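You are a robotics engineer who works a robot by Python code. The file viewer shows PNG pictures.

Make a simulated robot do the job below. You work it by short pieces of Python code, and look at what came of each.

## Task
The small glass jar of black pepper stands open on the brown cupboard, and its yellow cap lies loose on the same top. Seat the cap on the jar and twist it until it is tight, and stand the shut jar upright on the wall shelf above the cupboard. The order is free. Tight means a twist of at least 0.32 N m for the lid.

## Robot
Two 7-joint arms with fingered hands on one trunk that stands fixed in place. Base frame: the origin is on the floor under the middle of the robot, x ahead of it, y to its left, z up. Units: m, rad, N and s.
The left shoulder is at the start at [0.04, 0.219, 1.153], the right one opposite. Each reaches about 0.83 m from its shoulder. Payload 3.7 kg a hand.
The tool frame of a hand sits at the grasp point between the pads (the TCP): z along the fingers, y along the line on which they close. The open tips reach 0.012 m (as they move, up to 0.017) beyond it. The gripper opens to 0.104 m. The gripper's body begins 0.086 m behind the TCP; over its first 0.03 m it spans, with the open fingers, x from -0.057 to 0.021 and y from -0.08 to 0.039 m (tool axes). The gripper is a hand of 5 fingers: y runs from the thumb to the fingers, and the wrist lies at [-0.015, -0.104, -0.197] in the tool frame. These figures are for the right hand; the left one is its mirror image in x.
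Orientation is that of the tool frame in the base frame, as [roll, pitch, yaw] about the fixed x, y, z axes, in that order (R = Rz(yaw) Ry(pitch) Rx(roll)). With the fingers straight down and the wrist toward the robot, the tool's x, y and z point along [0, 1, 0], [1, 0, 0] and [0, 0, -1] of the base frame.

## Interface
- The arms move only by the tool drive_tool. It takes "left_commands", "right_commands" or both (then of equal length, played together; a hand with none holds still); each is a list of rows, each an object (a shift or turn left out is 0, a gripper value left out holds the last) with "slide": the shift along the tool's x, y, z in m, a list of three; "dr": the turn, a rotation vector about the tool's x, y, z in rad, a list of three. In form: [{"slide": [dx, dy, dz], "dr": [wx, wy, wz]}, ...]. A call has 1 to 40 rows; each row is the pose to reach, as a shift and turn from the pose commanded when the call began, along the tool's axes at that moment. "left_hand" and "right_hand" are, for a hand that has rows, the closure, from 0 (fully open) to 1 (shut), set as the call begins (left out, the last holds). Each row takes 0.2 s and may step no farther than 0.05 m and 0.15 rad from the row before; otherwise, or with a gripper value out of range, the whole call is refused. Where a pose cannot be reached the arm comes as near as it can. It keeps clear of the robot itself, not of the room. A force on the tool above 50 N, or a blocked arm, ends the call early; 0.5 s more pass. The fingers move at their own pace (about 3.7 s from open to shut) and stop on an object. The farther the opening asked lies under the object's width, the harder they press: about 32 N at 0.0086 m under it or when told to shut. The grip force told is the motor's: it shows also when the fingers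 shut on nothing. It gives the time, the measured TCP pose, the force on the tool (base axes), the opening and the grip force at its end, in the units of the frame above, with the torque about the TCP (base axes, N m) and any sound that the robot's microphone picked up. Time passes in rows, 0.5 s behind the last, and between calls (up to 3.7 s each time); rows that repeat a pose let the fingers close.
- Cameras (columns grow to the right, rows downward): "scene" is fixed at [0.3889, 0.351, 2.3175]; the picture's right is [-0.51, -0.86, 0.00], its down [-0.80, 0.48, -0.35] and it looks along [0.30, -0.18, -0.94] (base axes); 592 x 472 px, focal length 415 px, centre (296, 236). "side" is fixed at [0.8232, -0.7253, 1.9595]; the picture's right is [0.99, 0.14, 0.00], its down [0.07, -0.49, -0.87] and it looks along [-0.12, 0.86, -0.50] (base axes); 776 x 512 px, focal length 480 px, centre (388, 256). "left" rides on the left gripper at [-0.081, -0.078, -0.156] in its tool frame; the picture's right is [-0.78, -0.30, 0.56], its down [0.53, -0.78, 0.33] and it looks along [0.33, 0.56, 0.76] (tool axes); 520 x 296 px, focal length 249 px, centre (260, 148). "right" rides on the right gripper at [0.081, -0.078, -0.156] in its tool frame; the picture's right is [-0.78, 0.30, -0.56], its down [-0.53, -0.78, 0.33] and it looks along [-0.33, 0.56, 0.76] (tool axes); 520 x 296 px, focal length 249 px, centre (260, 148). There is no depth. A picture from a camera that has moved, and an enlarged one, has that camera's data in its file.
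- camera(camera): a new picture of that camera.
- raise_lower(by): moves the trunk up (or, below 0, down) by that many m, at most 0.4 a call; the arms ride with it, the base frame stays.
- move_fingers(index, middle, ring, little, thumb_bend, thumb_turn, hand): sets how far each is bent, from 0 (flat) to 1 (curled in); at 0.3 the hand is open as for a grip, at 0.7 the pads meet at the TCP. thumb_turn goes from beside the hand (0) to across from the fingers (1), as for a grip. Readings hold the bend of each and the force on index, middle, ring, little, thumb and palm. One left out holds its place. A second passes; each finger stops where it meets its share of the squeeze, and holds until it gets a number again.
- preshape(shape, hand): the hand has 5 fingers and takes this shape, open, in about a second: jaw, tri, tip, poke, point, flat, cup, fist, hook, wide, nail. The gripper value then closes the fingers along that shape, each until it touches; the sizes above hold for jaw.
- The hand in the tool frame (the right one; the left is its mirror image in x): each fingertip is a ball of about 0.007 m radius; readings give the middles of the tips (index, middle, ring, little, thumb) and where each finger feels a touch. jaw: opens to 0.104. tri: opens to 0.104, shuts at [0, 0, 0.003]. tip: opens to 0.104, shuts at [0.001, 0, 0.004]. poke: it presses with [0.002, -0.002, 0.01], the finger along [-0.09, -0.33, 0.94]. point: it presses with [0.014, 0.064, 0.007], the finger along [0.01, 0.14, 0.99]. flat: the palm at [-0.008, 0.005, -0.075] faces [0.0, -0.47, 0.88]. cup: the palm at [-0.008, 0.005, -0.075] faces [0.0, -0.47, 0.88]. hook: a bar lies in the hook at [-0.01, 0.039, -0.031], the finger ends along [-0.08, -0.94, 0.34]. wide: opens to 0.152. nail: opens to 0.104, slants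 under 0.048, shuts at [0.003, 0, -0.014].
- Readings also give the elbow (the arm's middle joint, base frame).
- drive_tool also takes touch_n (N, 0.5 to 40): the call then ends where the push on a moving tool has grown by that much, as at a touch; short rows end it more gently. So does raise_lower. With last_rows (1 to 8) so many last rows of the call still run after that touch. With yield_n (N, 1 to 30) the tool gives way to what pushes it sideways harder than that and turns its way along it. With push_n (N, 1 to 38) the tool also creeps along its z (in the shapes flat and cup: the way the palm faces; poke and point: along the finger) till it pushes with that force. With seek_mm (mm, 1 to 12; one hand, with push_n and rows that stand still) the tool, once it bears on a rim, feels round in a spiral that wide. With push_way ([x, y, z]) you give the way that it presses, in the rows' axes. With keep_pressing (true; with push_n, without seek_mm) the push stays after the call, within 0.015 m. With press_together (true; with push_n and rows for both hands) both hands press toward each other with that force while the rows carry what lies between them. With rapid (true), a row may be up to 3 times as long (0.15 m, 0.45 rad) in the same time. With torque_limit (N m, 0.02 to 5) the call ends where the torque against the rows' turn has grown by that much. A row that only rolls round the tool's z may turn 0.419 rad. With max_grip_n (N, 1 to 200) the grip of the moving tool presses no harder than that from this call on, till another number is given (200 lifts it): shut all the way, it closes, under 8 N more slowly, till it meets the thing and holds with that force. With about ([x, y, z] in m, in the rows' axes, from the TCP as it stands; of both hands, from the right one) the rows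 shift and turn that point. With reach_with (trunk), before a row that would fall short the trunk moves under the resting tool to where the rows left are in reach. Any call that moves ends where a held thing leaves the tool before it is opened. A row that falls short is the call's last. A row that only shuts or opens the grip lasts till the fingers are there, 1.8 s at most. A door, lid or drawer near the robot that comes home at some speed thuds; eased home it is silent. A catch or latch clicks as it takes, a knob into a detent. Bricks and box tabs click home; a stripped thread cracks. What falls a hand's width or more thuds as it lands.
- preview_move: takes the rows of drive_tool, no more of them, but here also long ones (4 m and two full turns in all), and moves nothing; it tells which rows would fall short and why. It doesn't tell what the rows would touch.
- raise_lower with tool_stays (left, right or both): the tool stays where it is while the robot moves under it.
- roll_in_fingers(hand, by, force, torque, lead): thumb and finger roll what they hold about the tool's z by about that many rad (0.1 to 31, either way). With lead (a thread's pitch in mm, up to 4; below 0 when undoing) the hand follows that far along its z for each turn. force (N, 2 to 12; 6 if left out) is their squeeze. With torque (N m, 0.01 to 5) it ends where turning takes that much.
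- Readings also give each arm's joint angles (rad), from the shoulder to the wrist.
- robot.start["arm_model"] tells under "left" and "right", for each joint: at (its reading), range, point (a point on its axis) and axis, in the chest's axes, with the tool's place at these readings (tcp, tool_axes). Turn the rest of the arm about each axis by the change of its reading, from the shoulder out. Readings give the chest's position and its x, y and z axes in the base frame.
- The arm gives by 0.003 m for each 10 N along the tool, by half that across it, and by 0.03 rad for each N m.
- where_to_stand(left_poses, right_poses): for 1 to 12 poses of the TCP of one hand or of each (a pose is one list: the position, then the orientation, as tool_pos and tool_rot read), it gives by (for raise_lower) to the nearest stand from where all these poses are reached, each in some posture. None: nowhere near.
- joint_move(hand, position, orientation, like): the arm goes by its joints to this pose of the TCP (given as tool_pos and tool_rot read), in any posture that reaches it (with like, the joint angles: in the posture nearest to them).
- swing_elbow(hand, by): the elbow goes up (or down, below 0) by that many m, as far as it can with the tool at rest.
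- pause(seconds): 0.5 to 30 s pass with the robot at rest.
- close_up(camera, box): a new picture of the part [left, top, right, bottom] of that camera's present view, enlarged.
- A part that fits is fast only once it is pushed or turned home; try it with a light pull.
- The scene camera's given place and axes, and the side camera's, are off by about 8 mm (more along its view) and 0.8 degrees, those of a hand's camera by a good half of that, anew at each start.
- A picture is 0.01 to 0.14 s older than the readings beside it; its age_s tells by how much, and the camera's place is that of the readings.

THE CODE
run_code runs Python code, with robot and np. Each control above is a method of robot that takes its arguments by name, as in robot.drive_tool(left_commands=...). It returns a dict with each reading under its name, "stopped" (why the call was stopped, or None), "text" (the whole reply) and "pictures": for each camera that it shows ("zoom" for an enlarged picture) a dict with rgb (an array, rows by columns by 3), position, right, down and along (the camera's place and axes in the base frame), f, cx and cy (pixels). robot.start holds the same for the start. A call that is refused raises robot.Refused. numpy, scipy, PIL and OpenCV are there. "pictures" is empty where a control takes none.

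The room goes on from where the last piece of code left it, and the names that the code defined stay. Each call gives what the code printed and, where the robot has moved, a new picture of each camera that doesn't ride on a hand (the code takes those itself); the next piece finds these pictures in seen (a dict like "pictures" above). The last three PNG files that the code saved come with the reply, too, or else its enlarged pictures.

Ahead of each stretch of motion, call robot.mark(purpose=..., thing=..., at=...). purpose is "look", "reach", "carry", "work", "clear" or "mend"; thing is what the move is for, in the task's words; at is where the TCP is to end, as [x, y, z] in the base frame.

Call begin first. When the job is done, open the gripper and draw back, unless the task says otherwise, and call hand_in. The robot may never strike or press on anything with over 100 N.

Request:
begin()

```text
The code runs in /workdir/runs/start0.
time: 0.0
left_tool_pos: [0.4915, 0.2201, 1.3762]
left_tool_rot: [-3.14, 0.0, 1.573]
left_wrist_force: [-0.3, 0.6, -0.4]
left_torque: [-0.03, 0.02, 0.01]
left_grip_width: 0.1034
left_finger_force: 0.0
left_shape: jaw
left_bend: [0.3, 0.3, 0.3, 0.3, 0.3, 0.97]
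left_finger forces: [0.1, 0.0, 0.0, 0.0, 0.0, 0.0]
left_fingertips: [[-0.0058, 0.0586, 0.0035], [0.0116, 0.059, 0.0039], [0.0283, 0.0602, 0.0001], [0.0431, 0.0569, -0.0193], [0.0003, -0.0595, 0.0027]]
left_joint angles: [2.258, 0.51, -1.159, 1.079, 1.391, -1.965, 0.543]
left_elbow: [0.2548, 0.3582, 1.3424]
right_tool_pos: [0.4773, -0.1078, 1.3753]
right_tool_rot: [-3.139, -0.001, 1.569]
right_wrist_force: [0.2, -1.2, 0.3]
right_torque: [0.01, 0.0, 0.05]
right_grip_width: 0.1039
right_finger_force: 0.1
right_shape: jaw
right_bend: [0.3, 0.3, 0.3, 0.3, 0.3, 0.97]
right_finger forces: [0.0, 0.1, 0.1, 0.1, 0.0, 0.0]
right_fingertips: [[0.0055, 0.058, 0.0026], [-0.0113, 0.0585, 0.0044], [-0.0276, 0.059, 0.0009], [-0.0438, 0.0567, -0.0185], [-0.0006, -0.0587, 0.0016]]
right_joint angles: [2.491, 0.339, -1.595, 1.077, -1.374, 1.751, -2.386]
right_elbow: [0.2263, -0.3031, 1.3951]
trunk travel left (down, up): [-0.39, 0.082]
chest position: [0.0027, 0.0006, 1.1525]
chest axes: [[1.0, 0.0, -0.0021], [0.0, 1.0, -0.0005], [0.0021, 0.0005, 1.0]]
at 0 s; pictures: scene, side
```

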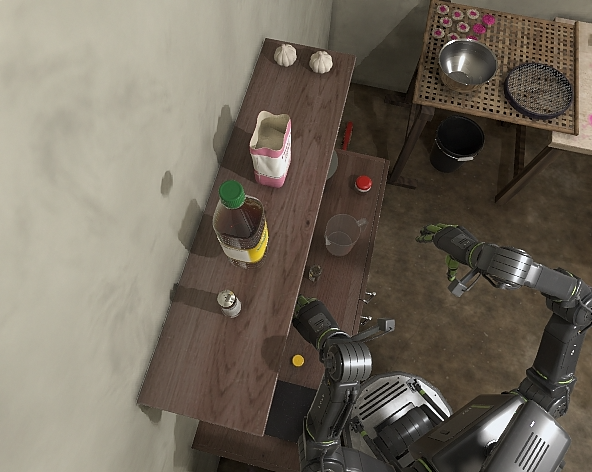

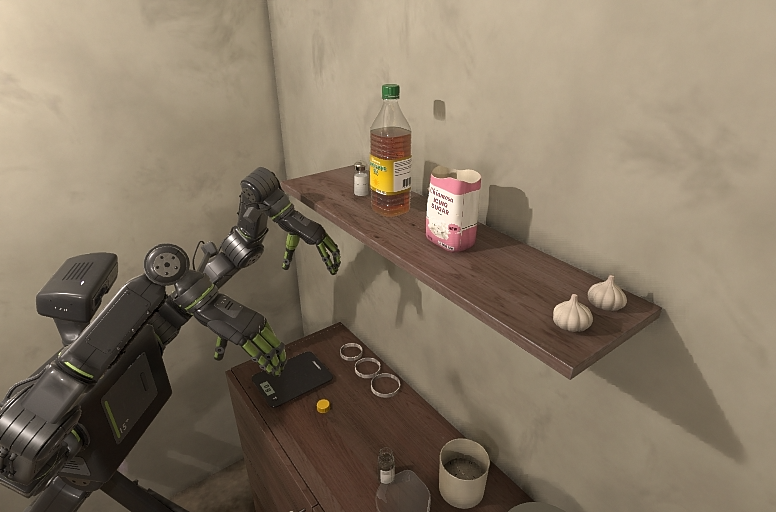

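```python
import numpy as np, json
from PIL import Image
print(robot.start.keys())
print(json.dumps(robot.start["arm_model"], default=lambda o: np.array(o).tolist()))
for k,p in robot.start["pictures"].items():
    print(k,{a:(b if a!='rgb' else b.shape) for a,b in p.items()})
a=robot.close_up(camera="scene",box=[270,230,390,390])
b=robot.close_up(camera="side",box=[290,380,460,512])
print(a['text'],b['text'])
```

```text
dict_keys(['stopped', 'text', 'time', 'left_tool_pos', 'left_tool_rot', 'left_wrist_force', 'left_torque', 'left_grip_width', 'left_finger_force', 'left_shape', 'left_bend', 'left_finger forces', 'left_fingertips', 'left_joint angles', 'left_elbow', 'right_tool_pos', 'right_tool_rot', 'right_wrist_force', 'right_torque', 'right_grip_width', 'right_finger_force', 'right_shape', 'right_bend', 'right_finger forces', 'right_fingertips', 'right_joint angles', 'right_elbow', 'trunk travel left (down, up)', 'chest position', 'chest axes', 'pictures', 'arm_model'])
{"left": {"at": [2.25776, 0.50929, -1.15925, 1.07896, 1.39033, -1.96576, 0.54332], "range": [[-1.15192, 2.96706], [-0.40143, 2.56563], [-2.56563, 2.56563], [0.03491, 2.51327], [-2.86234, 2.86234], [-2.00713, 2.00713], [-3.00197, 3.00197]], "point": [[0.0377, 0.1501, 0.0007], [0.0377, 0.2186, 0.0008], [0.1018, 0.265, 0.0536], [0.2532, 0.3571, 0.1888], [0.3016, 0.3287, 0.2665], [0.3808, 0.234, 0.4227], [0.4141, 0.234, 0.3788]], "axis": [[0.0, -1.0, -0.0005], [-0.6357, -0.0004, 0.7719], [-0.674, -0.4872, -0.5553], [0.7332, -0.349, -0.5836], [-0.3981, 0.4755, -0.7845], [-0.4108, -0.8571, -0.311], [-0.6039, 0.0002, 0.797]], "slides": [false, false, false, false, false, false, false], "tcp": [0.4858, 0.2189, 0.2257], "tool_axes": [[-0.0015, 1.0, -0.0014], [1.0, 0.0015, 0.0026], [0.0026, -0.0014, -1.0]]},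 "right": {"at": [2.48971, 0.33877, -1.59453, 1.07739, -1.37427, 1.75039, -2.38639], "range": [[-1.15192, 2.96706], [-0.40143, 2.56563], [-2.56563, 2.56563], [0.03491, 2.51327], [-2.86234, 2.86234], [-2.00713, 2.00713], [-3.00197, 3.00197]], "point": [[0.0377, -0.1512, 0.0006], [0.0377, -0.2197, 0.0006], [0.092, -0.2513, 0.072], [0.2231, -0.3063, 0.2437], [0.2745, -0.2581, 0.3086], [0.3669, -0.1241, 0.4233], [0.4001, -0.1241, 0.3795]], "axis": [[0.0, -1.0, -0.0005], [0.7962, 0.0003, -0.605], [0.5706, -0.3326, 0.7508], [-0.7912, 0.0221, 0.6111], [0.4639, 0.6728, 0.5763], [-0.5453, 0.7296, -0.4128], [0.6042, 0.0006, -0.7969]], "slides": [false, false, false, false, false, false, false], "tcp": [0.4719, -0.1089, 0.2264], "tool_axes": [[0.0013, 1.0, 0.0018], [1.0, -0.0013, 0.0029], [0.0029, 0.0018, -1.0]]}}
scene {'position': array([0.3889, 0.351 , 2.3175]), 'right': array([-0.5131, -0.8583,  0.    ]), 'down': array([-0.804 ,  0.4807, -0.35  ]), 'along': array([ 0.3004, -0.1796, -0.9367]), 'f': 415.4, 'cx': 296.0, 'cy': 236.0, 'age_s': 0.031, 'rgb': (472, 592, 3)}
right {'position': array([ 0.4007, -0.0282,  1.532 ]), 'right': array([ 0.2962, -0.777 ,  0.5555]), 'down': array([-0.778 , -0.5337, -0.3315]), 'along': array([ 0.554 , -0.334 , -0.7625]), 'f': 249.4, 'cx': 260.0, 'cy': 148.0, 'age_s': 0.04, 'rgb': (296, 520, 3)}
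left {'position': array([0.4151, 0.1387, 1.5313]), 'right': array([-0.2947, -0.7777, -0.5552]), 'down': array([-0.7786,  0.5323, -0.3325]), 'along': array([ 0.5541,  0.3343, -0.7624]), 'f': 249.4, 'cx': 260.0, 'cy': 148.0, 'age_s': 0.022, 'rgb': (296, 520, 3)}
side {'position': array([ 0.8232, -0.7253,  1.9595]), 'right': array([0.9897, 0.1431, 0.    ]), 'down': array([ 0.071 , -0.4911, -0.8682]), 'along': array([-0.1243,  0.8593, -0.4962]), 'f': 479.8, 'cx': 388.0, 'cy': 256.0, 'age_s': 0.041, 'rgb': (512, 776, 3)}
2.95 times; it has an f, cx and cy of its own 3.88 times; it has an f, cx and cy of its own
at 0 s; pictures: 002_zoom.png, 003_zoom.png
```

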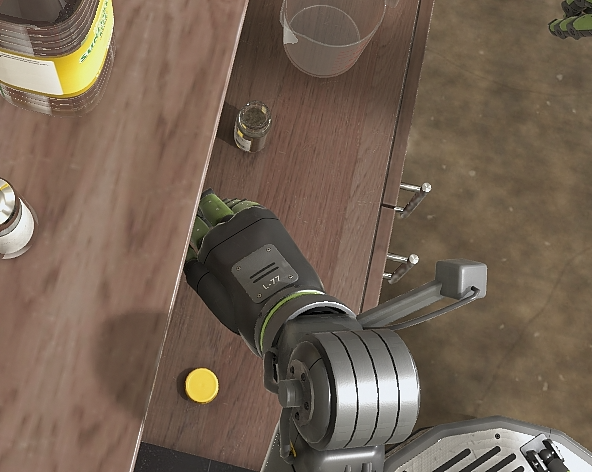

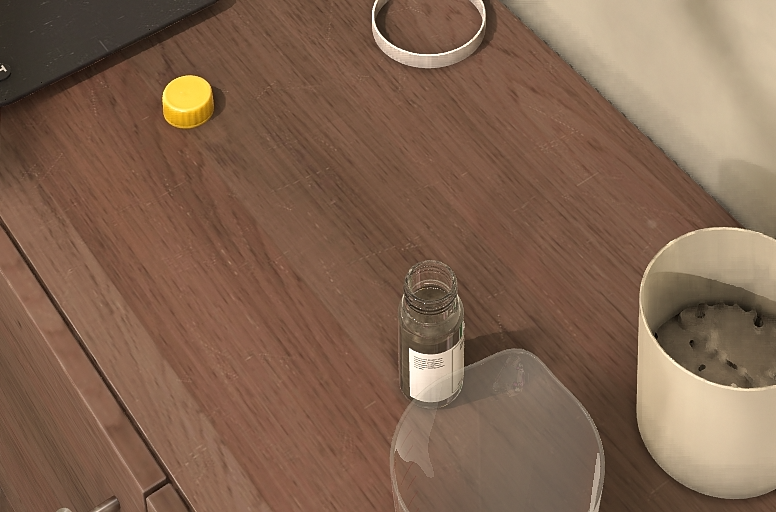

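```python
def save(p,name,scale=1):
    im=Image.fromarray(np.asarray(p['rgb']).astype(np.uint8))
    if scale!=1: im=im.resize((int(im.width*scale),int(im.height*scale)),Image.LANCZOS)
    im.save(name)
def ray(p,u,v):
    d=np.array(p['along'])+np.array(p['right'])*(u-p['cx'])/p['f']+np.array(p['down'])*(v-p['cy'])/p['f']
    return np.array(p['position']),d/np.linalg.norm(d)
def proj(p,X):
    d=np.array(X)-np.array(p['position'])
    z=d@np.array(p['along'])
    return np.array([p['cx']+p['f']*(d@np.array(p['right']))/z,p['cy']+p['f']*(d@np.array(p['down']))/z])
def tri(rs):
    A=np.zeros((3,3));b=np.zeros(3)
    for o,d in rs:
        M=np.eye(3)-np.outer(d,d);A+=M;b+=M@o
    X=np.linalg.solve(A,b)
    return X,[float(np.linalg.norm(np.cross(X-o,d))) for o,d in rs]
def onz(p,u,v,z):
    o,d=ray(p,u,v);return o+d*(z-o[2])/d[2]
L0=robot.camera(camera='left')['pictures']['left'];R0=robot.camera(camera='right')['pictures']['right']
save(L0,'l.png',2);save(R0,'r.png',2)
S0=robot.camera(camera='scene')['pictures']['scene'];D0=robot.camera(camera='side')['pictures']['side']
save(S0,'s.png',2)
```

```text
at 0 s; pictures: l.png, r.png, s.png
```

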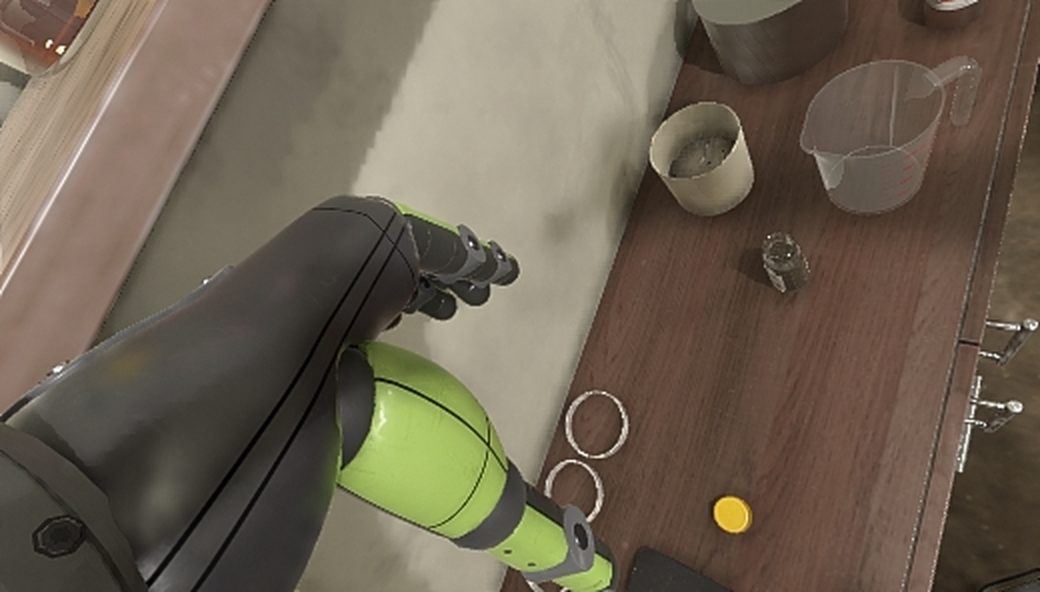

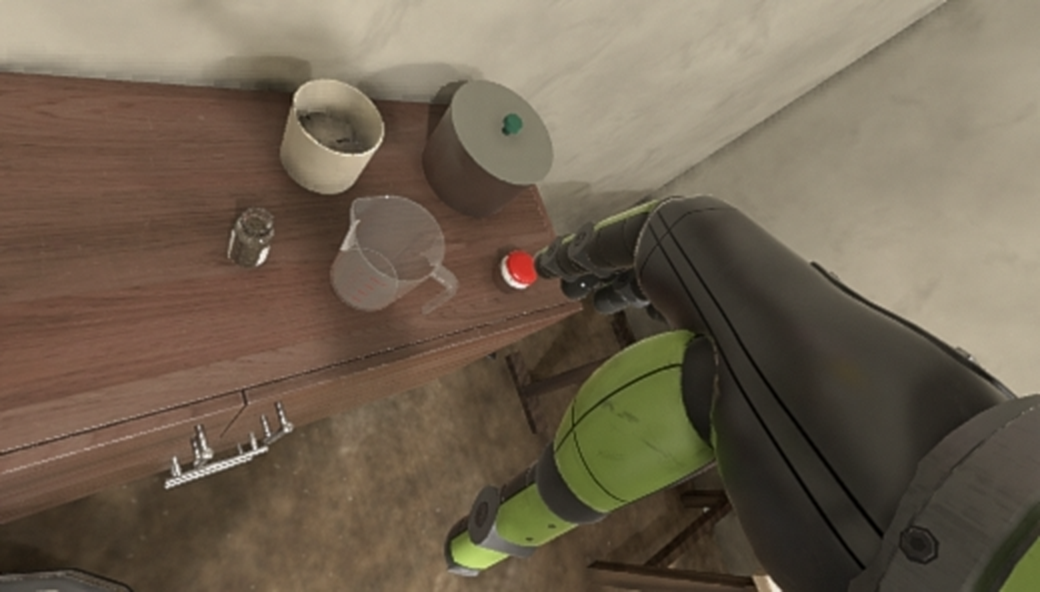

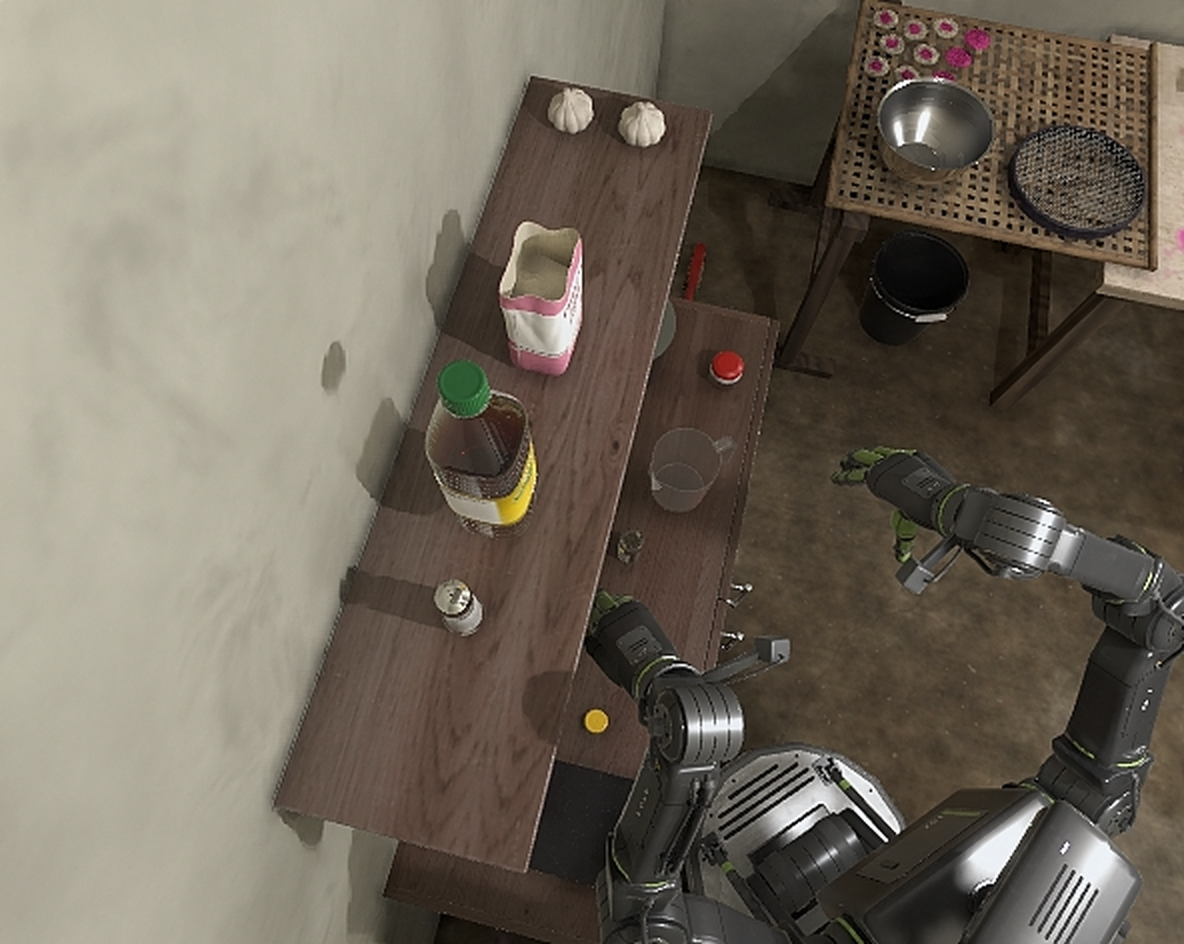

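```python
def zoom(cam,box):
    return robot.close_up(camera=cam,box=[int(x) for x in box])['pictures']['zoom']
def zc(cam,u,v,k=6):
    W,H={'scene':(592,472),'side':(776,512),'left':(520,296),'right':(520,296)}[cam]
    w,h=W/k,H/k
    l=min(max(u-w/2,0),W-w);t=min(max(v-h/2,0),H-h)
    return zoom(cam,[l,t,l+w,t+h])
Jz={'scene':zc('scene',314,273,8),'side':zc('side',386,466,8),'left':zc('left',392,131,6),'right':zc('right',126,118,6)}
def mont(ps,name,cols=2,scale=1):
    ims=[Image.fromarray(np.asarray(p['rgb']).astype(np.uint8)) for p in ps]
    ims=[im.resize((int(im.width*scale),int(im.height*scale)),Image.LANCZOS) for im in ims]
    W=max(i.width for i in ims);H=max(i.height for i in ims)
    rows=(len(ims)+cols-1)//cols
    M=Image.new('RGB',(W*cols,H*rows))
    for i,im in enumerate(ims): M.paste(im,((i%cols)*W,(i//cols)*H))
    M.save(name)
save(Jz['scene'],'a.png');save(Jz['side'],'b.png');mont([Jz['left'],Jz['right']],'c.png',1,2)
for k,p in Jz.items(): print(k,p['rgb'].shape,p['f'],p['cx'],p['cy'])
```

```text
scene (472, 592, 3) 3323.6 152.0 -56.0
side (512, 776, 3) 3838.8 408.0 -1424.0
left (296, 520, 3) 1490.4 -526.0 252.6
right (296, 520, 3) 1490.4 1063.9 330.3
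at 0 s; pictures: a.png, b.png, c.png
```

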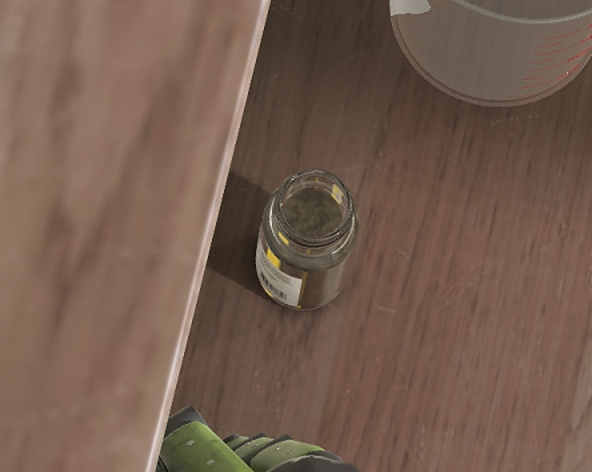

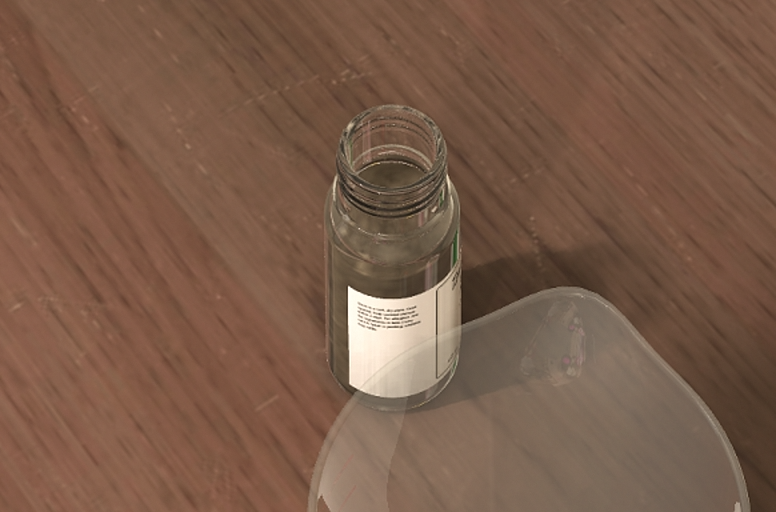

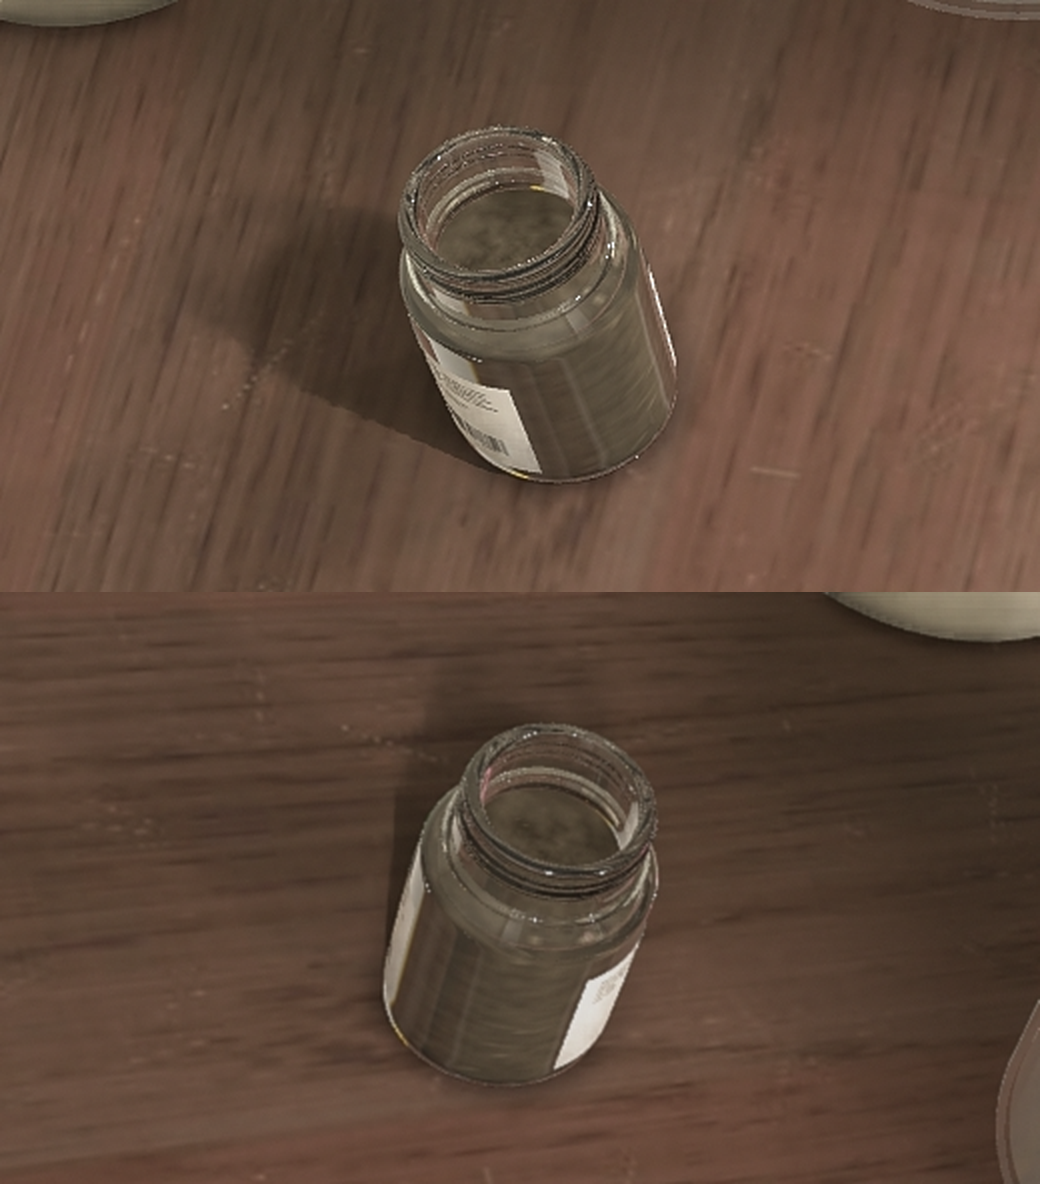

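```python
jm={'scene':(315,205),'side':(392,148),'left':(498/2,203/2),'right':(558/2,(799-592)/2)}
X,e=tri([ray(Jz[k],*jm[k]) for k in jm]);print(X,e)
import itertools
for a,b in itertools.combinations(jm,2): print(a,b,tri([ray(Jz[k],*jm[k]) for k in (a,b)]))
Cz={'scene':zc('scene',298,360,8),'side':zc('side',323,406,8),'left':zc('left',366,257,6)}
save(Cz['scene'],'a.png');save(Cz['side'],'b.png');save(Cz['left'],'c.png',2)
```

```text
[0.70257199 0.07198175 0.92537924] [0.014816046319820239, 0.0008994237543126817, 0.007374878479213491, 0.010866919980195181]
scene side (array([0.69960781, 0.08320274, 0.91148274]), [0.0014669024848204672, 0.001466902484820419])
scene left (array([0.69947925, 0.07421674, 0.92018541]), [0.01039043079595524, 0.010390430795955145])
scene right (array([0.70728317, 0.07504573, 0.91458952]), [0.012319117485960603, 0.012319117485960701])
side left (array([0.70103026, 0.06684158, 0.93068559]), [0.0028549160010554343, 0.0028549160010555297])
side right (array([0.70470863, 0.06345963, 0.93905375]), [0.0009246851442782492, 0.00092468514427829])
left right (array([0.7017608 , 0.06505417, 0.93527802]), [0.005096259193319722, 0.005096259193319701])
at 0 s; pictures: a.png, b.png, c.png
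```

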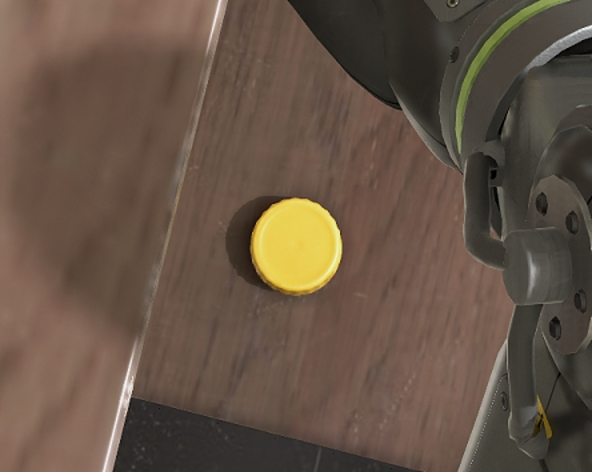

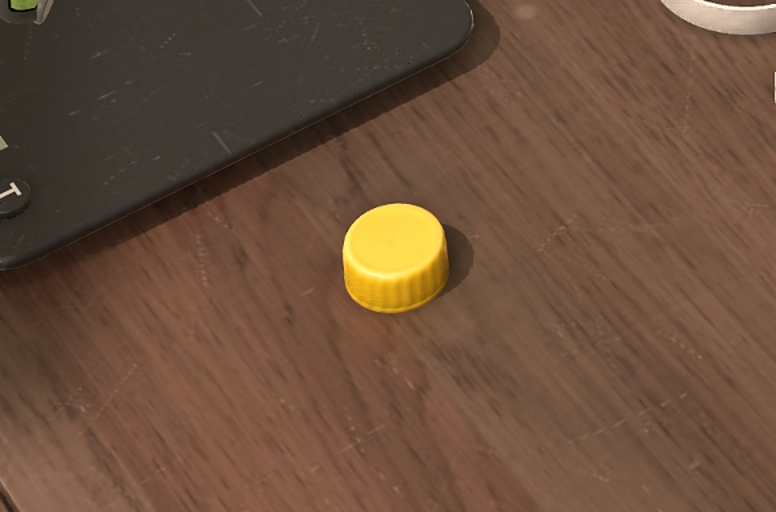

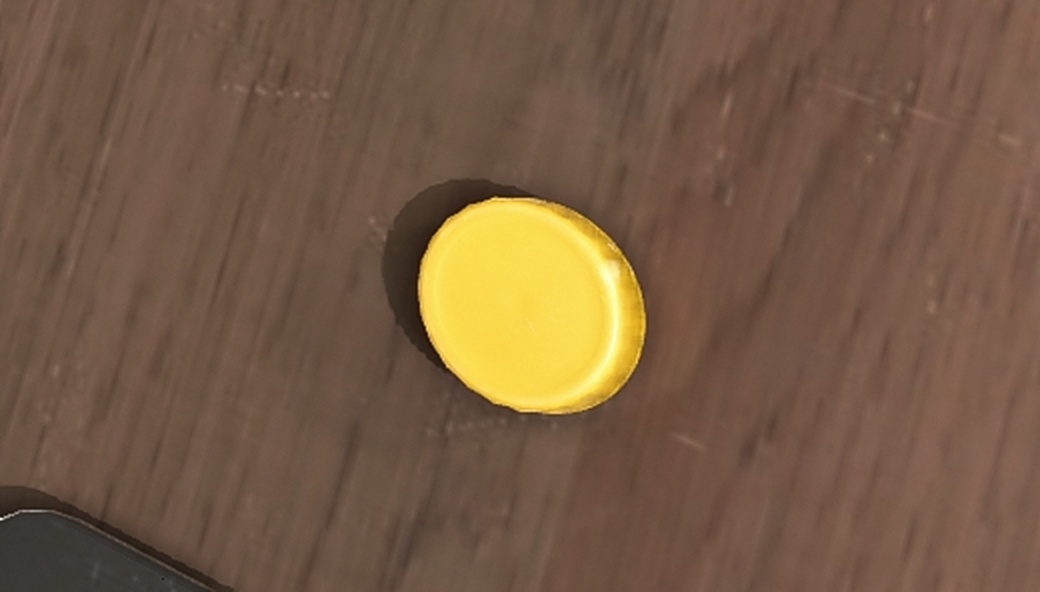

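```python
cm={'scene':(296,242),'side':(394,240),'left':(520/2,302/2)}
X,e=tri([ray(Cz[k],*cm[k]) for k in cm]);print(X,e)
for a,b in itertools.combinations(cm,2): print(a,b,tri([ray(Cz[k],*cm[k]) for k in (a,b)]))
# shelf corners
for n,s,d in [('near-left front',(527/2,870/2),(283,181)),('far front',(711/2,113/2),(571,369)),('far back',(532/2,76/2),(662,307))]:
    print(n,tri([ray(S0,*s),ray(D0,*d)]))
from scipy.spatial.transform import Rotation as Rot
def RM(rpy): return Rot.from_euler('xyz',rpy).as_matrix()
st=robot.start
for h in ('left','right'):
    R=RM(st[h+'_tool_rot']);P=np.array(st[h+'_tool_pos'])
    for t in st[h+'_fingertips']:
        W=P+R@np.array(t);print(h,W.round(4),proj(S0,W).round(1),proj(D0,W).round(1))
Hs_R=zc('scene',440,258,6);Hd_R=zc('side',250,350,6);Hd_L=zc('side',312,252,6)
save(Hs_R,'a.png',1.5);save(Hd_R,'b.png',1.5);save(Hd_L,'c.png',1.5)
```

```text
[0.47176769 0.29081691 0.82795938] [0.003082614413518593, 0.0036687468046597937, 0.005813572433944578]
scene side (array([0.4723807 , 0.29429858, 0.82757266]), [0.0013379963278993955, 0.0013379963278992149])
scene left (array([0.47286576, 0.29249499, 0.79263943]), [0.00019394866355784774, 0.00019394866355769926])
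side left (array([0.47276264, 0.2856912 , 0.83499185]), [0.0038807439288876216, 0.0038807439288876477])
near-left front (array([0.36198137, 0.44138296, 1.49365343]), [0.006831598657216849, 0.0068315986572169245])
far front (array([ 1.00127465, -0.18946274,  1.48656487]), [0.003940869389100261, 0.003940869389100057])
far back (array([ 1.17266679, -0.02326977,  1.48996055]), [0.006661802396809779, 0.0066618023968093385])
left [0.5501 0.2144 1.3726] [311.  294.7] [330.5 268.1]
left [0.5505 0.2318 1.3722] [304.4 298.5] [332.4 264.6]
left [0.5516 0.2485 1.376 ] [297.9 301.4] [334.5 259.7]
left [0.5483 0.2633 1.3954] [293.1 304.3] [334.2 249.7]
left [0.432  0.2203 1.3736] [336.7 341.1] [283.1 262.9]
right [ 0.5353 -0.1024  1.3726] [425.1 234. ] [279.1 358. ]
right [ 0.5358 -0.1192  1.3707] [430.3 230.8] [276.2 365.2]
right [ 0.5362 -0.1355  1.3742] [435.9 226.9] [273.  370.1]
right [ 0.534  -0.1517  1.3936] [444.4 221.5] [267.  368.1]
right [ 0.4186 -0.1083  1.3739] [457.4 272.5] [216.1 353.3]
at 0 s; pictures: a.png, b.png, c.png
```

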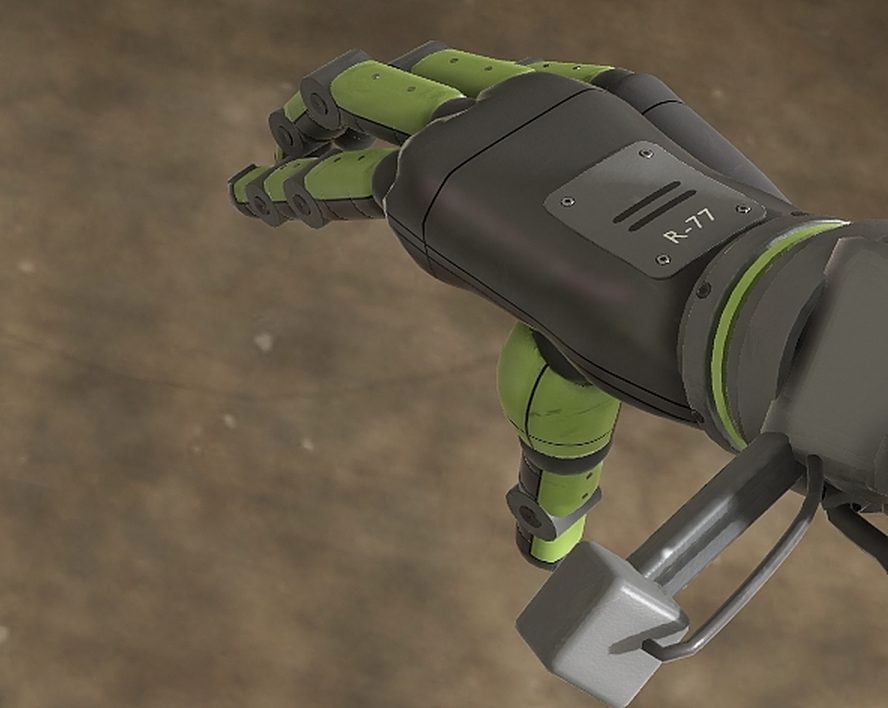

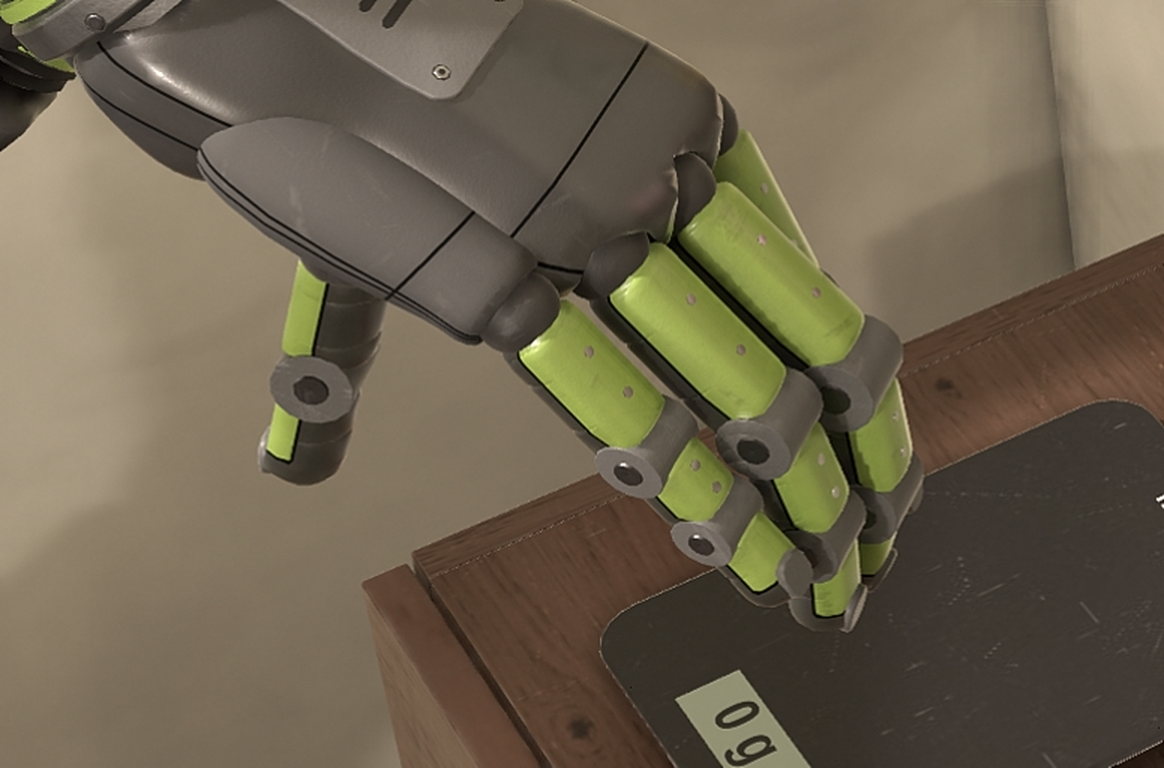

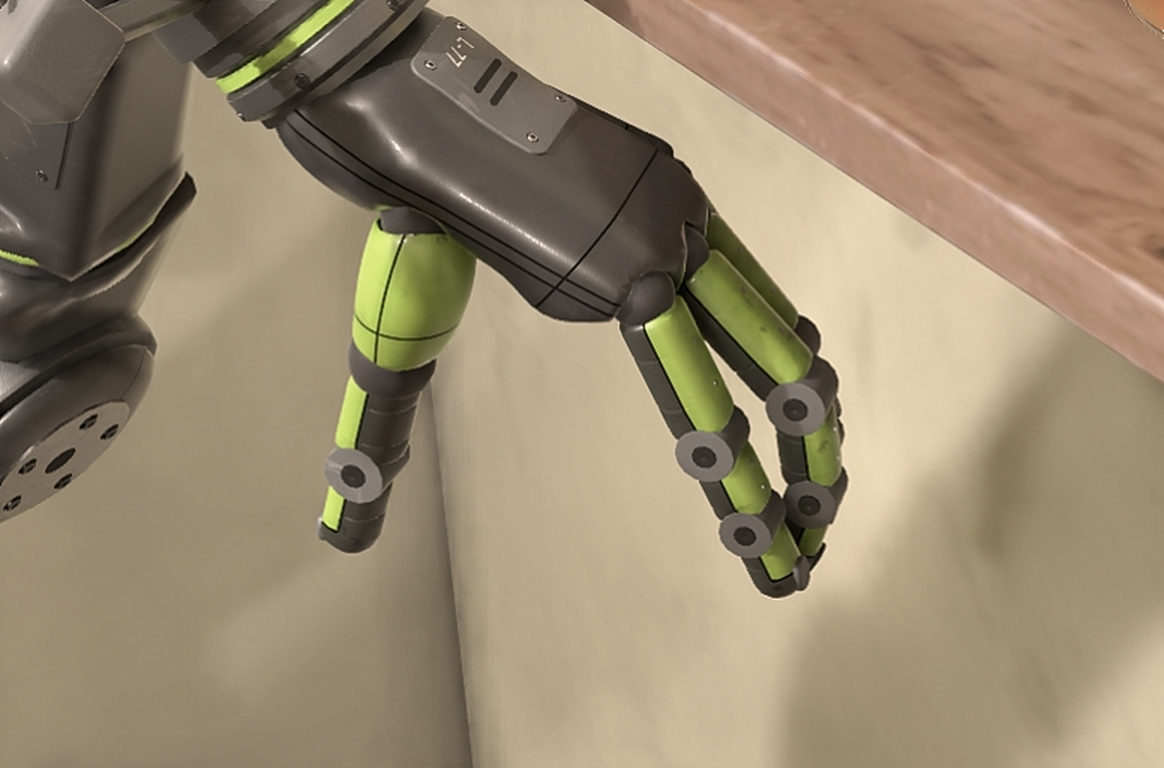

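```python
from PIL import ImageDraw
def tipsW(r,h):
    R=RM(r[h+'_tool_rot']);P=np.array(r[h+'_tool_pos'])
    return [P+R@np.array(t) for t in r[h+'_fingertips']]
def overlay(p,pts,scale=1,rad=None,col=(255,0,0)):
    im=Image.fromarray(np.asarray(p['rgb']).astype(np.uint8));im=im.resize((int(im.width*scale),int(im.height*scale)),Image.LANCZOS)
    d=ImageDraw.Draw(im)
    for X in pts:
        u=proj(p,X)*scale
        r=1 if rad is None else rad*p['f']/((np.array(X)-p['position'])@p['along'])*scale
        d.ellipse([u[0]-r,u[1]-r,u[0]+r,u[1]+r],outline=col)
    return {'rgb':np.array(im)}
for h,P0 in (('left',L0),('right',R0)):
    print([proj(P0,X).round(1) for X in tipsW(st,h)])
Lf=zc('left',240,140,5);Lt=zc('left',295,280,5);Rf=zc('right',285,140,5);Rt=zc('right',235,275,5)
mont([overlay(Lf,tipsW(st,'left'),1.5,0.007),overlay(Lt,tipsW(st,'left'),1.5,0.007),overlay(Rf,tipsW(st,'right'),1.5,0.007),overlay(Rt,tipsW(st,'right'),1.5,0.007)],'a.png')
mont([overlay(Hd_R,tipsW(st,'right'),1,0.007),overlay(Hd_L,tipsW(st,'left'),1,0.007),overlay(Hs_R,tipsW(st,'right')+[R0['position']],1,0.007)],'b.png')
```

```text
[array([248.1, 134.4]), array([233.7, 144.8]), array([217.4, 152.1]), array([190.9, 156.9]), array([290.4, 279.5])]
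[array([270.1, 134.2]), array([283.1, 144.7]), array([298.7, 152.4]), array([326.2, 157.2]), array([227.8, 276.9])]
at 0 s; pictures: a.png, b.png
```

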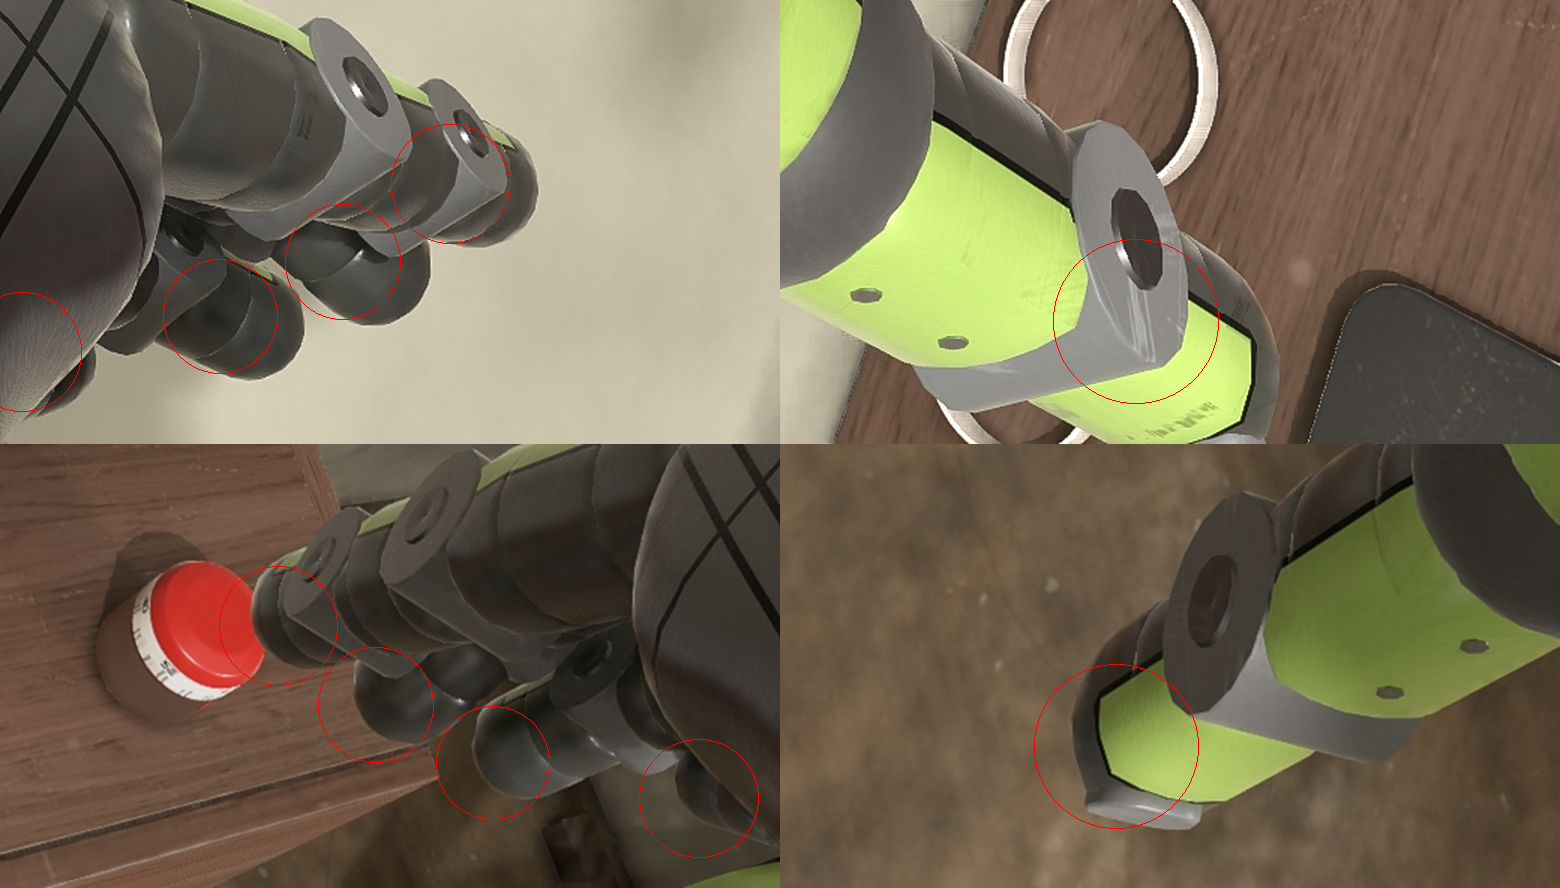

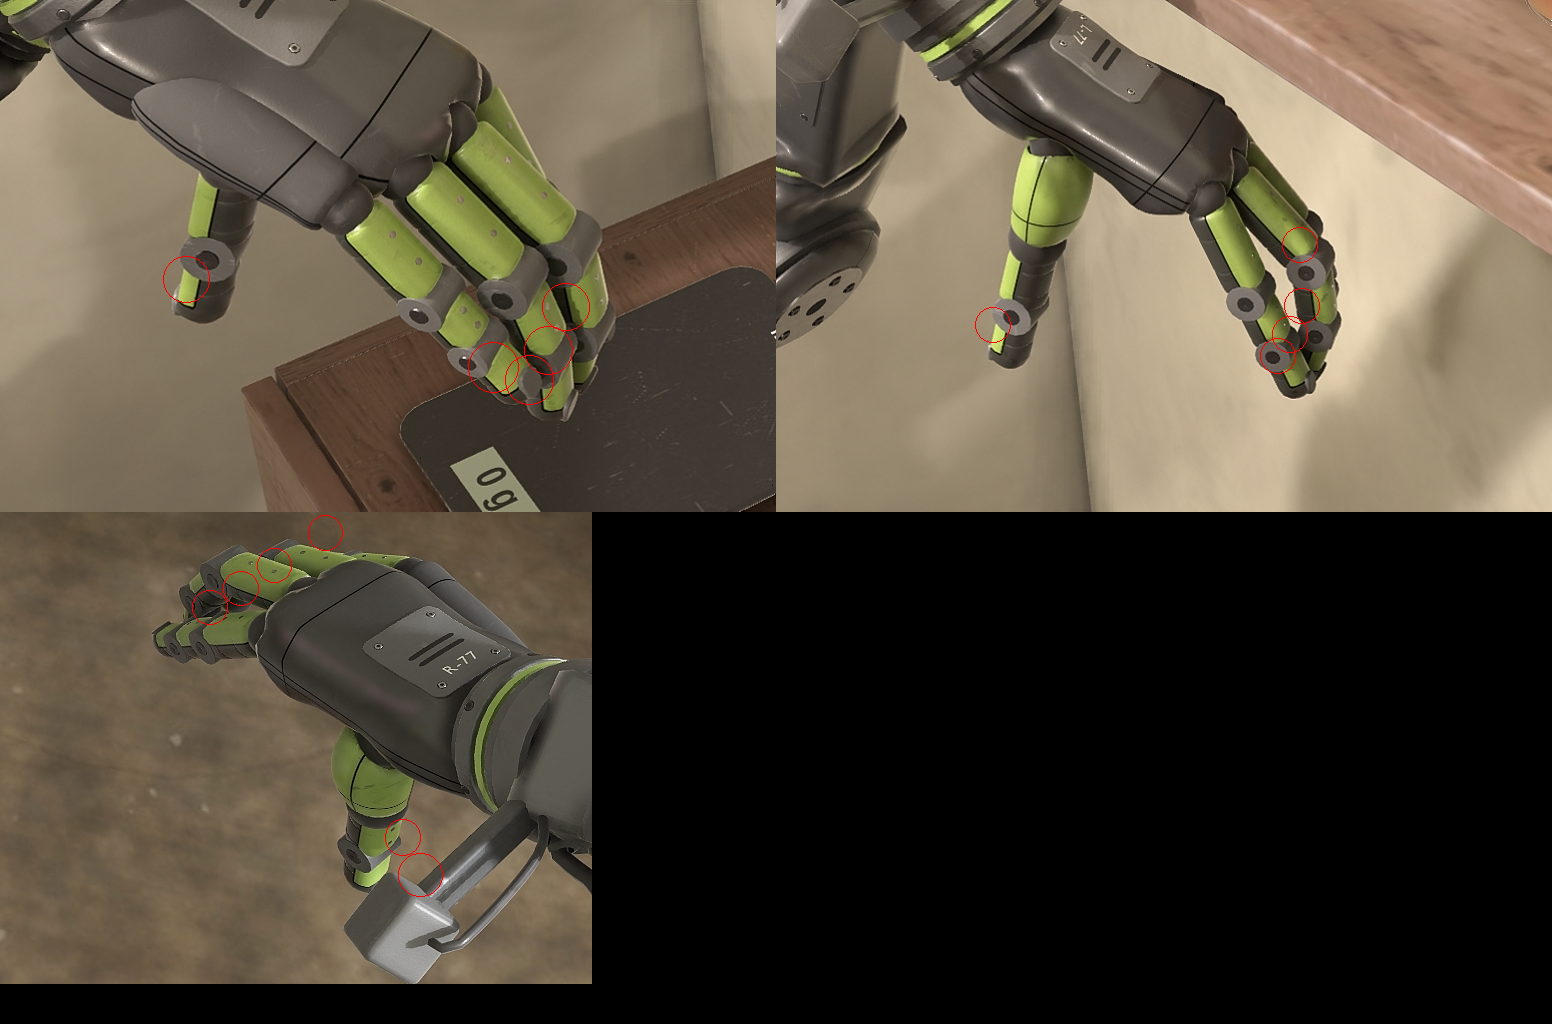

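```python
from scipy.optimize import least_squares
import cv2
def pose(r,h): return np.array(r[h+'_tool_pos']),RM(r[h+'_tool_rot'])
CAL={k:np.zeros(6) for k in ('scene','side','left','right')}
def corr(p,cam,c=None):
    c=CAL[cam] if c is None else c
    B=np.stack([p['right'],p['down'],p['along']],1)
    B2=B@Rot.from_rotvec(c[3:]).as_matrix()
    q=dict(p);q['position']=np.array(p['position'])+B@c[:3];q['right'],q['down'],q['along']=B2.T
    return q
OBS=[] # (cam,pic,uv,kind,key,sigma_px)
def ob(cam,p,uv,kind,key,s): OBS.append((cam,{k:v for k,v in p.items() if k!='rgb'},np.array(uv,float),kind,key,s))
nomR=np.array([[0.006,0.059,0.003],[-0.0113,0.059,0.004],[-0.028,0.06,0.0003],[-0.043,0.057,-0.019],[-0.0003,-0.0595,0.002]])
def tw(r,h,t):
    P,R=pose(r,h);t=np.array(t,float).copy()
    if h=='left': t[0]*=-1
    return P+R@t
s=1/1.5
for i,uv in enumerate([(480,188),(373,267),(248,322)]): ob('left',Lf,np.array(uv)*s,'fix',tw(st,'left',nomR[i]),4)
for i,uv in enumerate([(309,612-444),(411,688-444),(529,743-444)]): ob('right',Rf,np.array(uv)*s,'fix',tw(st,'right',nomR[i]),4)
ob('side',Hd_R,np.array((304,450))*s,'fix',tw(st,'right',nomR[4]),3)
ob('side',Hd_R,np.array((826,596))*s,'fix',tw(st,'right',nomR[2]),3)
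ob('side',Hd_L,np.array((352,526))*s,'fix',tw(st,'left',nomR[4]),3)
ob('side',Hd_L,np.array((777,572))*s,'fix',tw(st,'left',nomR[0]),3)
ob('scene',Hs_R,np.array((254,192))*s,'fix',tw(st,'right',nomR[0]),3)
ob('scene',Hs_R,np.array((546,540))*s,'fix',tw(st,'right',nomR[4]),4)
for cam,p,h,d in [('left',Lf,'left',{'pip':(365,85),'dip':(470,133)}),('left',Lt,'left',{'th':(357,238)}),
  ('right',Rf,'right',{'pip':(425,69),'dip':(320,114)}),('right',Rt,'right',{'th':(432,159)}),
  ('side',Hd_L,'left',{'pip':(703,456),'dip':(745,536),'th':(352,475),'s1':(560,98),'s2':(532,138),'s3':(461,25),'s4':(430,64)}),
  ('scene',Hs_R,'right',{'pip':(300,209),'dip':(261,207),'th':(530,517),'s1':(646,153),'s2':(568,202),'s3':(743,209),'s4':(664,259)}),
  ('side',Hd_R,'right',{'s1':(441,72)})]:
    for k,uv in d.items(): ob(cam,p,np.array(uv)*s,'tool',(k,h,st),3 if cam in('left','right') else 2)
for k in jm: ob(k,Jz[k],jm[k],'w','jar',1.5)
for k in cm: ob(k,Cz[k],cm[k],'w','cap',1.5)
for n,s_,d in [('sh1',(527/2,870/2),(283,181)),('sh2',(711/2,113/2),(571,369)),('sh3',(532/2,76/2),(662,307))]:
    ob('scene',S0,s_,'w',n,1.5);ob('side',D0,d,'w',n,1.5)
def BA(verbose=True):
    cams=list(CAL)
    wk=sorted({o[4] for o in OBS if o[3]=='w'});tk=sorted({o[4][0] for o in OBS if o[3]=='tool'});pk=sorted({o[4] for o in OBS if o[3]=='pl'})
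    x0=[CAL[c] for c in cams]
    x0+=[tri([ray(corr(o[1],o[0]),*o[2]) for o in OBS if o[3]=='w' and o[4]==k])[0] for k in wk]
    x0+=[np.array([0.01,0,-0.03]) for k in tk]
    x0+=[[onz(corr(o[1],o[0]),*o[2],0.82)[:2] for o in OBS if o[3]=='pl' and o[4]==k][0] for k in pk]
    x0=np.concatenate(x0+[[0.82]])
    def un(x):
        C={c:x[6*i:6*i+6] for i,c in enumerate(cams)};j=24
        W={k:x[j+3*i:j+3*i+3] for i,k in enumerate(wk)};j+=3*len(wk)
        T={k:x[j+3*i:j+3*i+3] for i,k in enumerate(tk)};j+=3*len(tk)
        Pl={k:np.r_[x[j+2*i:j+2*i+2],x[-1]] for i,k in enumerate(pk)}
        return C,W,T,Pl
    def f(x):
        C,W,T,Pl=un(x);r=[]
        for cam,p,uv,kind,key,sg in OBS:
            X=key if kind=='fix' else W[key] if kind=='w' else Pl[key] if kind=='pl' else tw(key[2],key[1],T[key[0]])
            r.append((proj(corr(p,cam,C[cam]),X)-uv)/sg)
        for c in cams:
            k=1 if c in('scene','side') else 0.55
            r.append(C[c]/(k*np.array([.006,.006,.01,.01,.01,.01])))
        r.append([(x[-1]-0.82)/0.1])
        return np.concatenate(r)
    sol=least_squares(f,x0,loss='soft_l1',x_scale=0.01)
    C,W,T,Pl=un(sol.x)
    for c in cams: CAL[c]=C[c].copy()
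    if verbose:
        for c in cams: print(c,(C[c][:3]*1000).round(1),np.degrees(C[c][3:]).round(2))
        for k in W: print(k,W[k].round(4))
        print('plane',sol.x[-1],'rms',np.sqrt(np.mean(sol.fun**2)),'max',np.abs(sol.fun).max())
    return sol,W,T
sol,W,T=BA();print(T);print(sol.fun.round(1))
```

```text
scene [  0.9  -9.5 -11.8] [0.3  0.55 0.15]
side [-0.1  6.9 -4.2] [ 0.87 -0.29  0.06]
left [-3.8  0.4  3.1] [ 0.37  0.07 -0.25]
right [-3.4  1.2 -3.9] [ 0.   -0.21  0.19]
cap [0.4733 0.2771 0.868 ]
jar [0.6964 0.0684 0.9488]
sh1 [0.3617 0.4281 1.5137]
sh2 [ 0.9961 -0.204   1.5051]
sh3 [ 1.1656 -0.0372  1.5084]
plane 0.82 rms 0.4421358679223946 max 1.5778385481540775
{'dip': array([ 0.01416581,  0.05275654, -0.0122241 ]), 'pip': array([ 0.01655343,  0.04362934, -0.03644105]), 's1': array([-0.02566764,  0.00014025, -0.1157921 ]), 's2': array([-1.89570558e-03, -1.24239727e-05, -1.15113155e-01]), 's3': array([-0.0260364 , -0.02458056, -0.13410977]), 's4': array([-0.0019725 , -0.02485235, -0.13394458]), 'th': array([ 0.01020249, -0.05367944, -0.0196175 ])}
[-0.3 -0.4 -0.1  0.2  0.   0.4  0.  -0.3 -0.1  0.4  0.1  0.4  0.6 -0.3
 -0.3  0.4  0.  -0.3  0.5  0.1  0.3  0.2 -0.1 -0.3  0.4  0.   0.1 -0.1
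 -0.3  0.1  0.2 -0.1  0.   0.1 -0.1 -0.1 -0.4  0.2 -0.1  0.  -0.1  0.1
 -0.1 -0.5  0.1 -0.1 -0.1  0.   0.2 -0.1  0.4 -0.8  0.1 -0.3 -0.3  0.3
 -0.2  0.2  0.   0.1 -0.  -0.1  0.   0.2  0.1  0.2 -0.1 -0.2 -0.2  0.1
 -0.1 -0.  -0.1 -0.1  0.1  0.4  0.2 -0.1  0.2 -0.2 -0.5 -0.3 -1.4  0.1
  0.3  0.4  0.2 -0.1 -0.1 -0.1 -0.1  0.   0.1 -1.6 -1.2  0.5  1.   0.3
 -0.   1.2 -0.4  1.5 -0.5  0.1 -1.2  0.1  0.6  1.2  0.2 -0.8 -1.   0.4
 -0.7  0.  -0.7  0.6  0. ]
at 0 s; pictures: none, as the robot has not moved
```

```python
def rect(p,c,half,res,z):
    n=int(2*half/res);g=(np.arange(n)-n/2+0.5)*res
    # image up = +x, image left = +y
    Yg,Xg=np.meshgrid(c[1]-g,c[0]-g)
    d=np.stack([Xg,Yg,np.full_like(Xg,z)],-1)-p['position']
    zz=d@p['along'];u=p['cx']+p['f']*(d@p['right'])/zz-0.5;v=p['cy']+p['f']*(d@p['down'])/zz-0.5
    return cv2.remap(np.asarray(p['rgb']).astype(np.uint8),u.astype(np.float32),v.astype(np.float32),cv2.INTER_CUBIC)
F0={'scene':S0,'side':D0,'left':L0,'right':R0}
mont([{'rgb':rect(corr(F0[k],k),(0.65,0.12),0.5,0.0015,0.848)} for k in F0],'a.png')
spots=[(0.53,0.17),(0.60,0.06),(0.62,0.15),(0.56,0.30),(0.70,0.22),(0.43,0.23),(0.66,-0.03),(0.85,-0.17)]
TZ={}
for i,sp in enumerate(spots):
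    for k in F0:
        u=proj(corr(F0[k],k),(*sp,0.848));H,W_=F0[k]['rgb'].shape[:2]
        if 5<u[0]<W_-5 and 5<u[1]<H-5: TZ[i,k]=zc(k,*u,6)
blank={'rgb':np.zeros((200,200,3),np.uint8)}
mont([{'rgb':rect(corr(TZ[i,k],k),spots[i],0.05,0.0005,0.848)} if (i,k) in TZ else blank for k in F0 for i in range(len(spots))],'b.png',cols=len(spots))
```

```text
at 0 s; pictures: a.png, b.png
```

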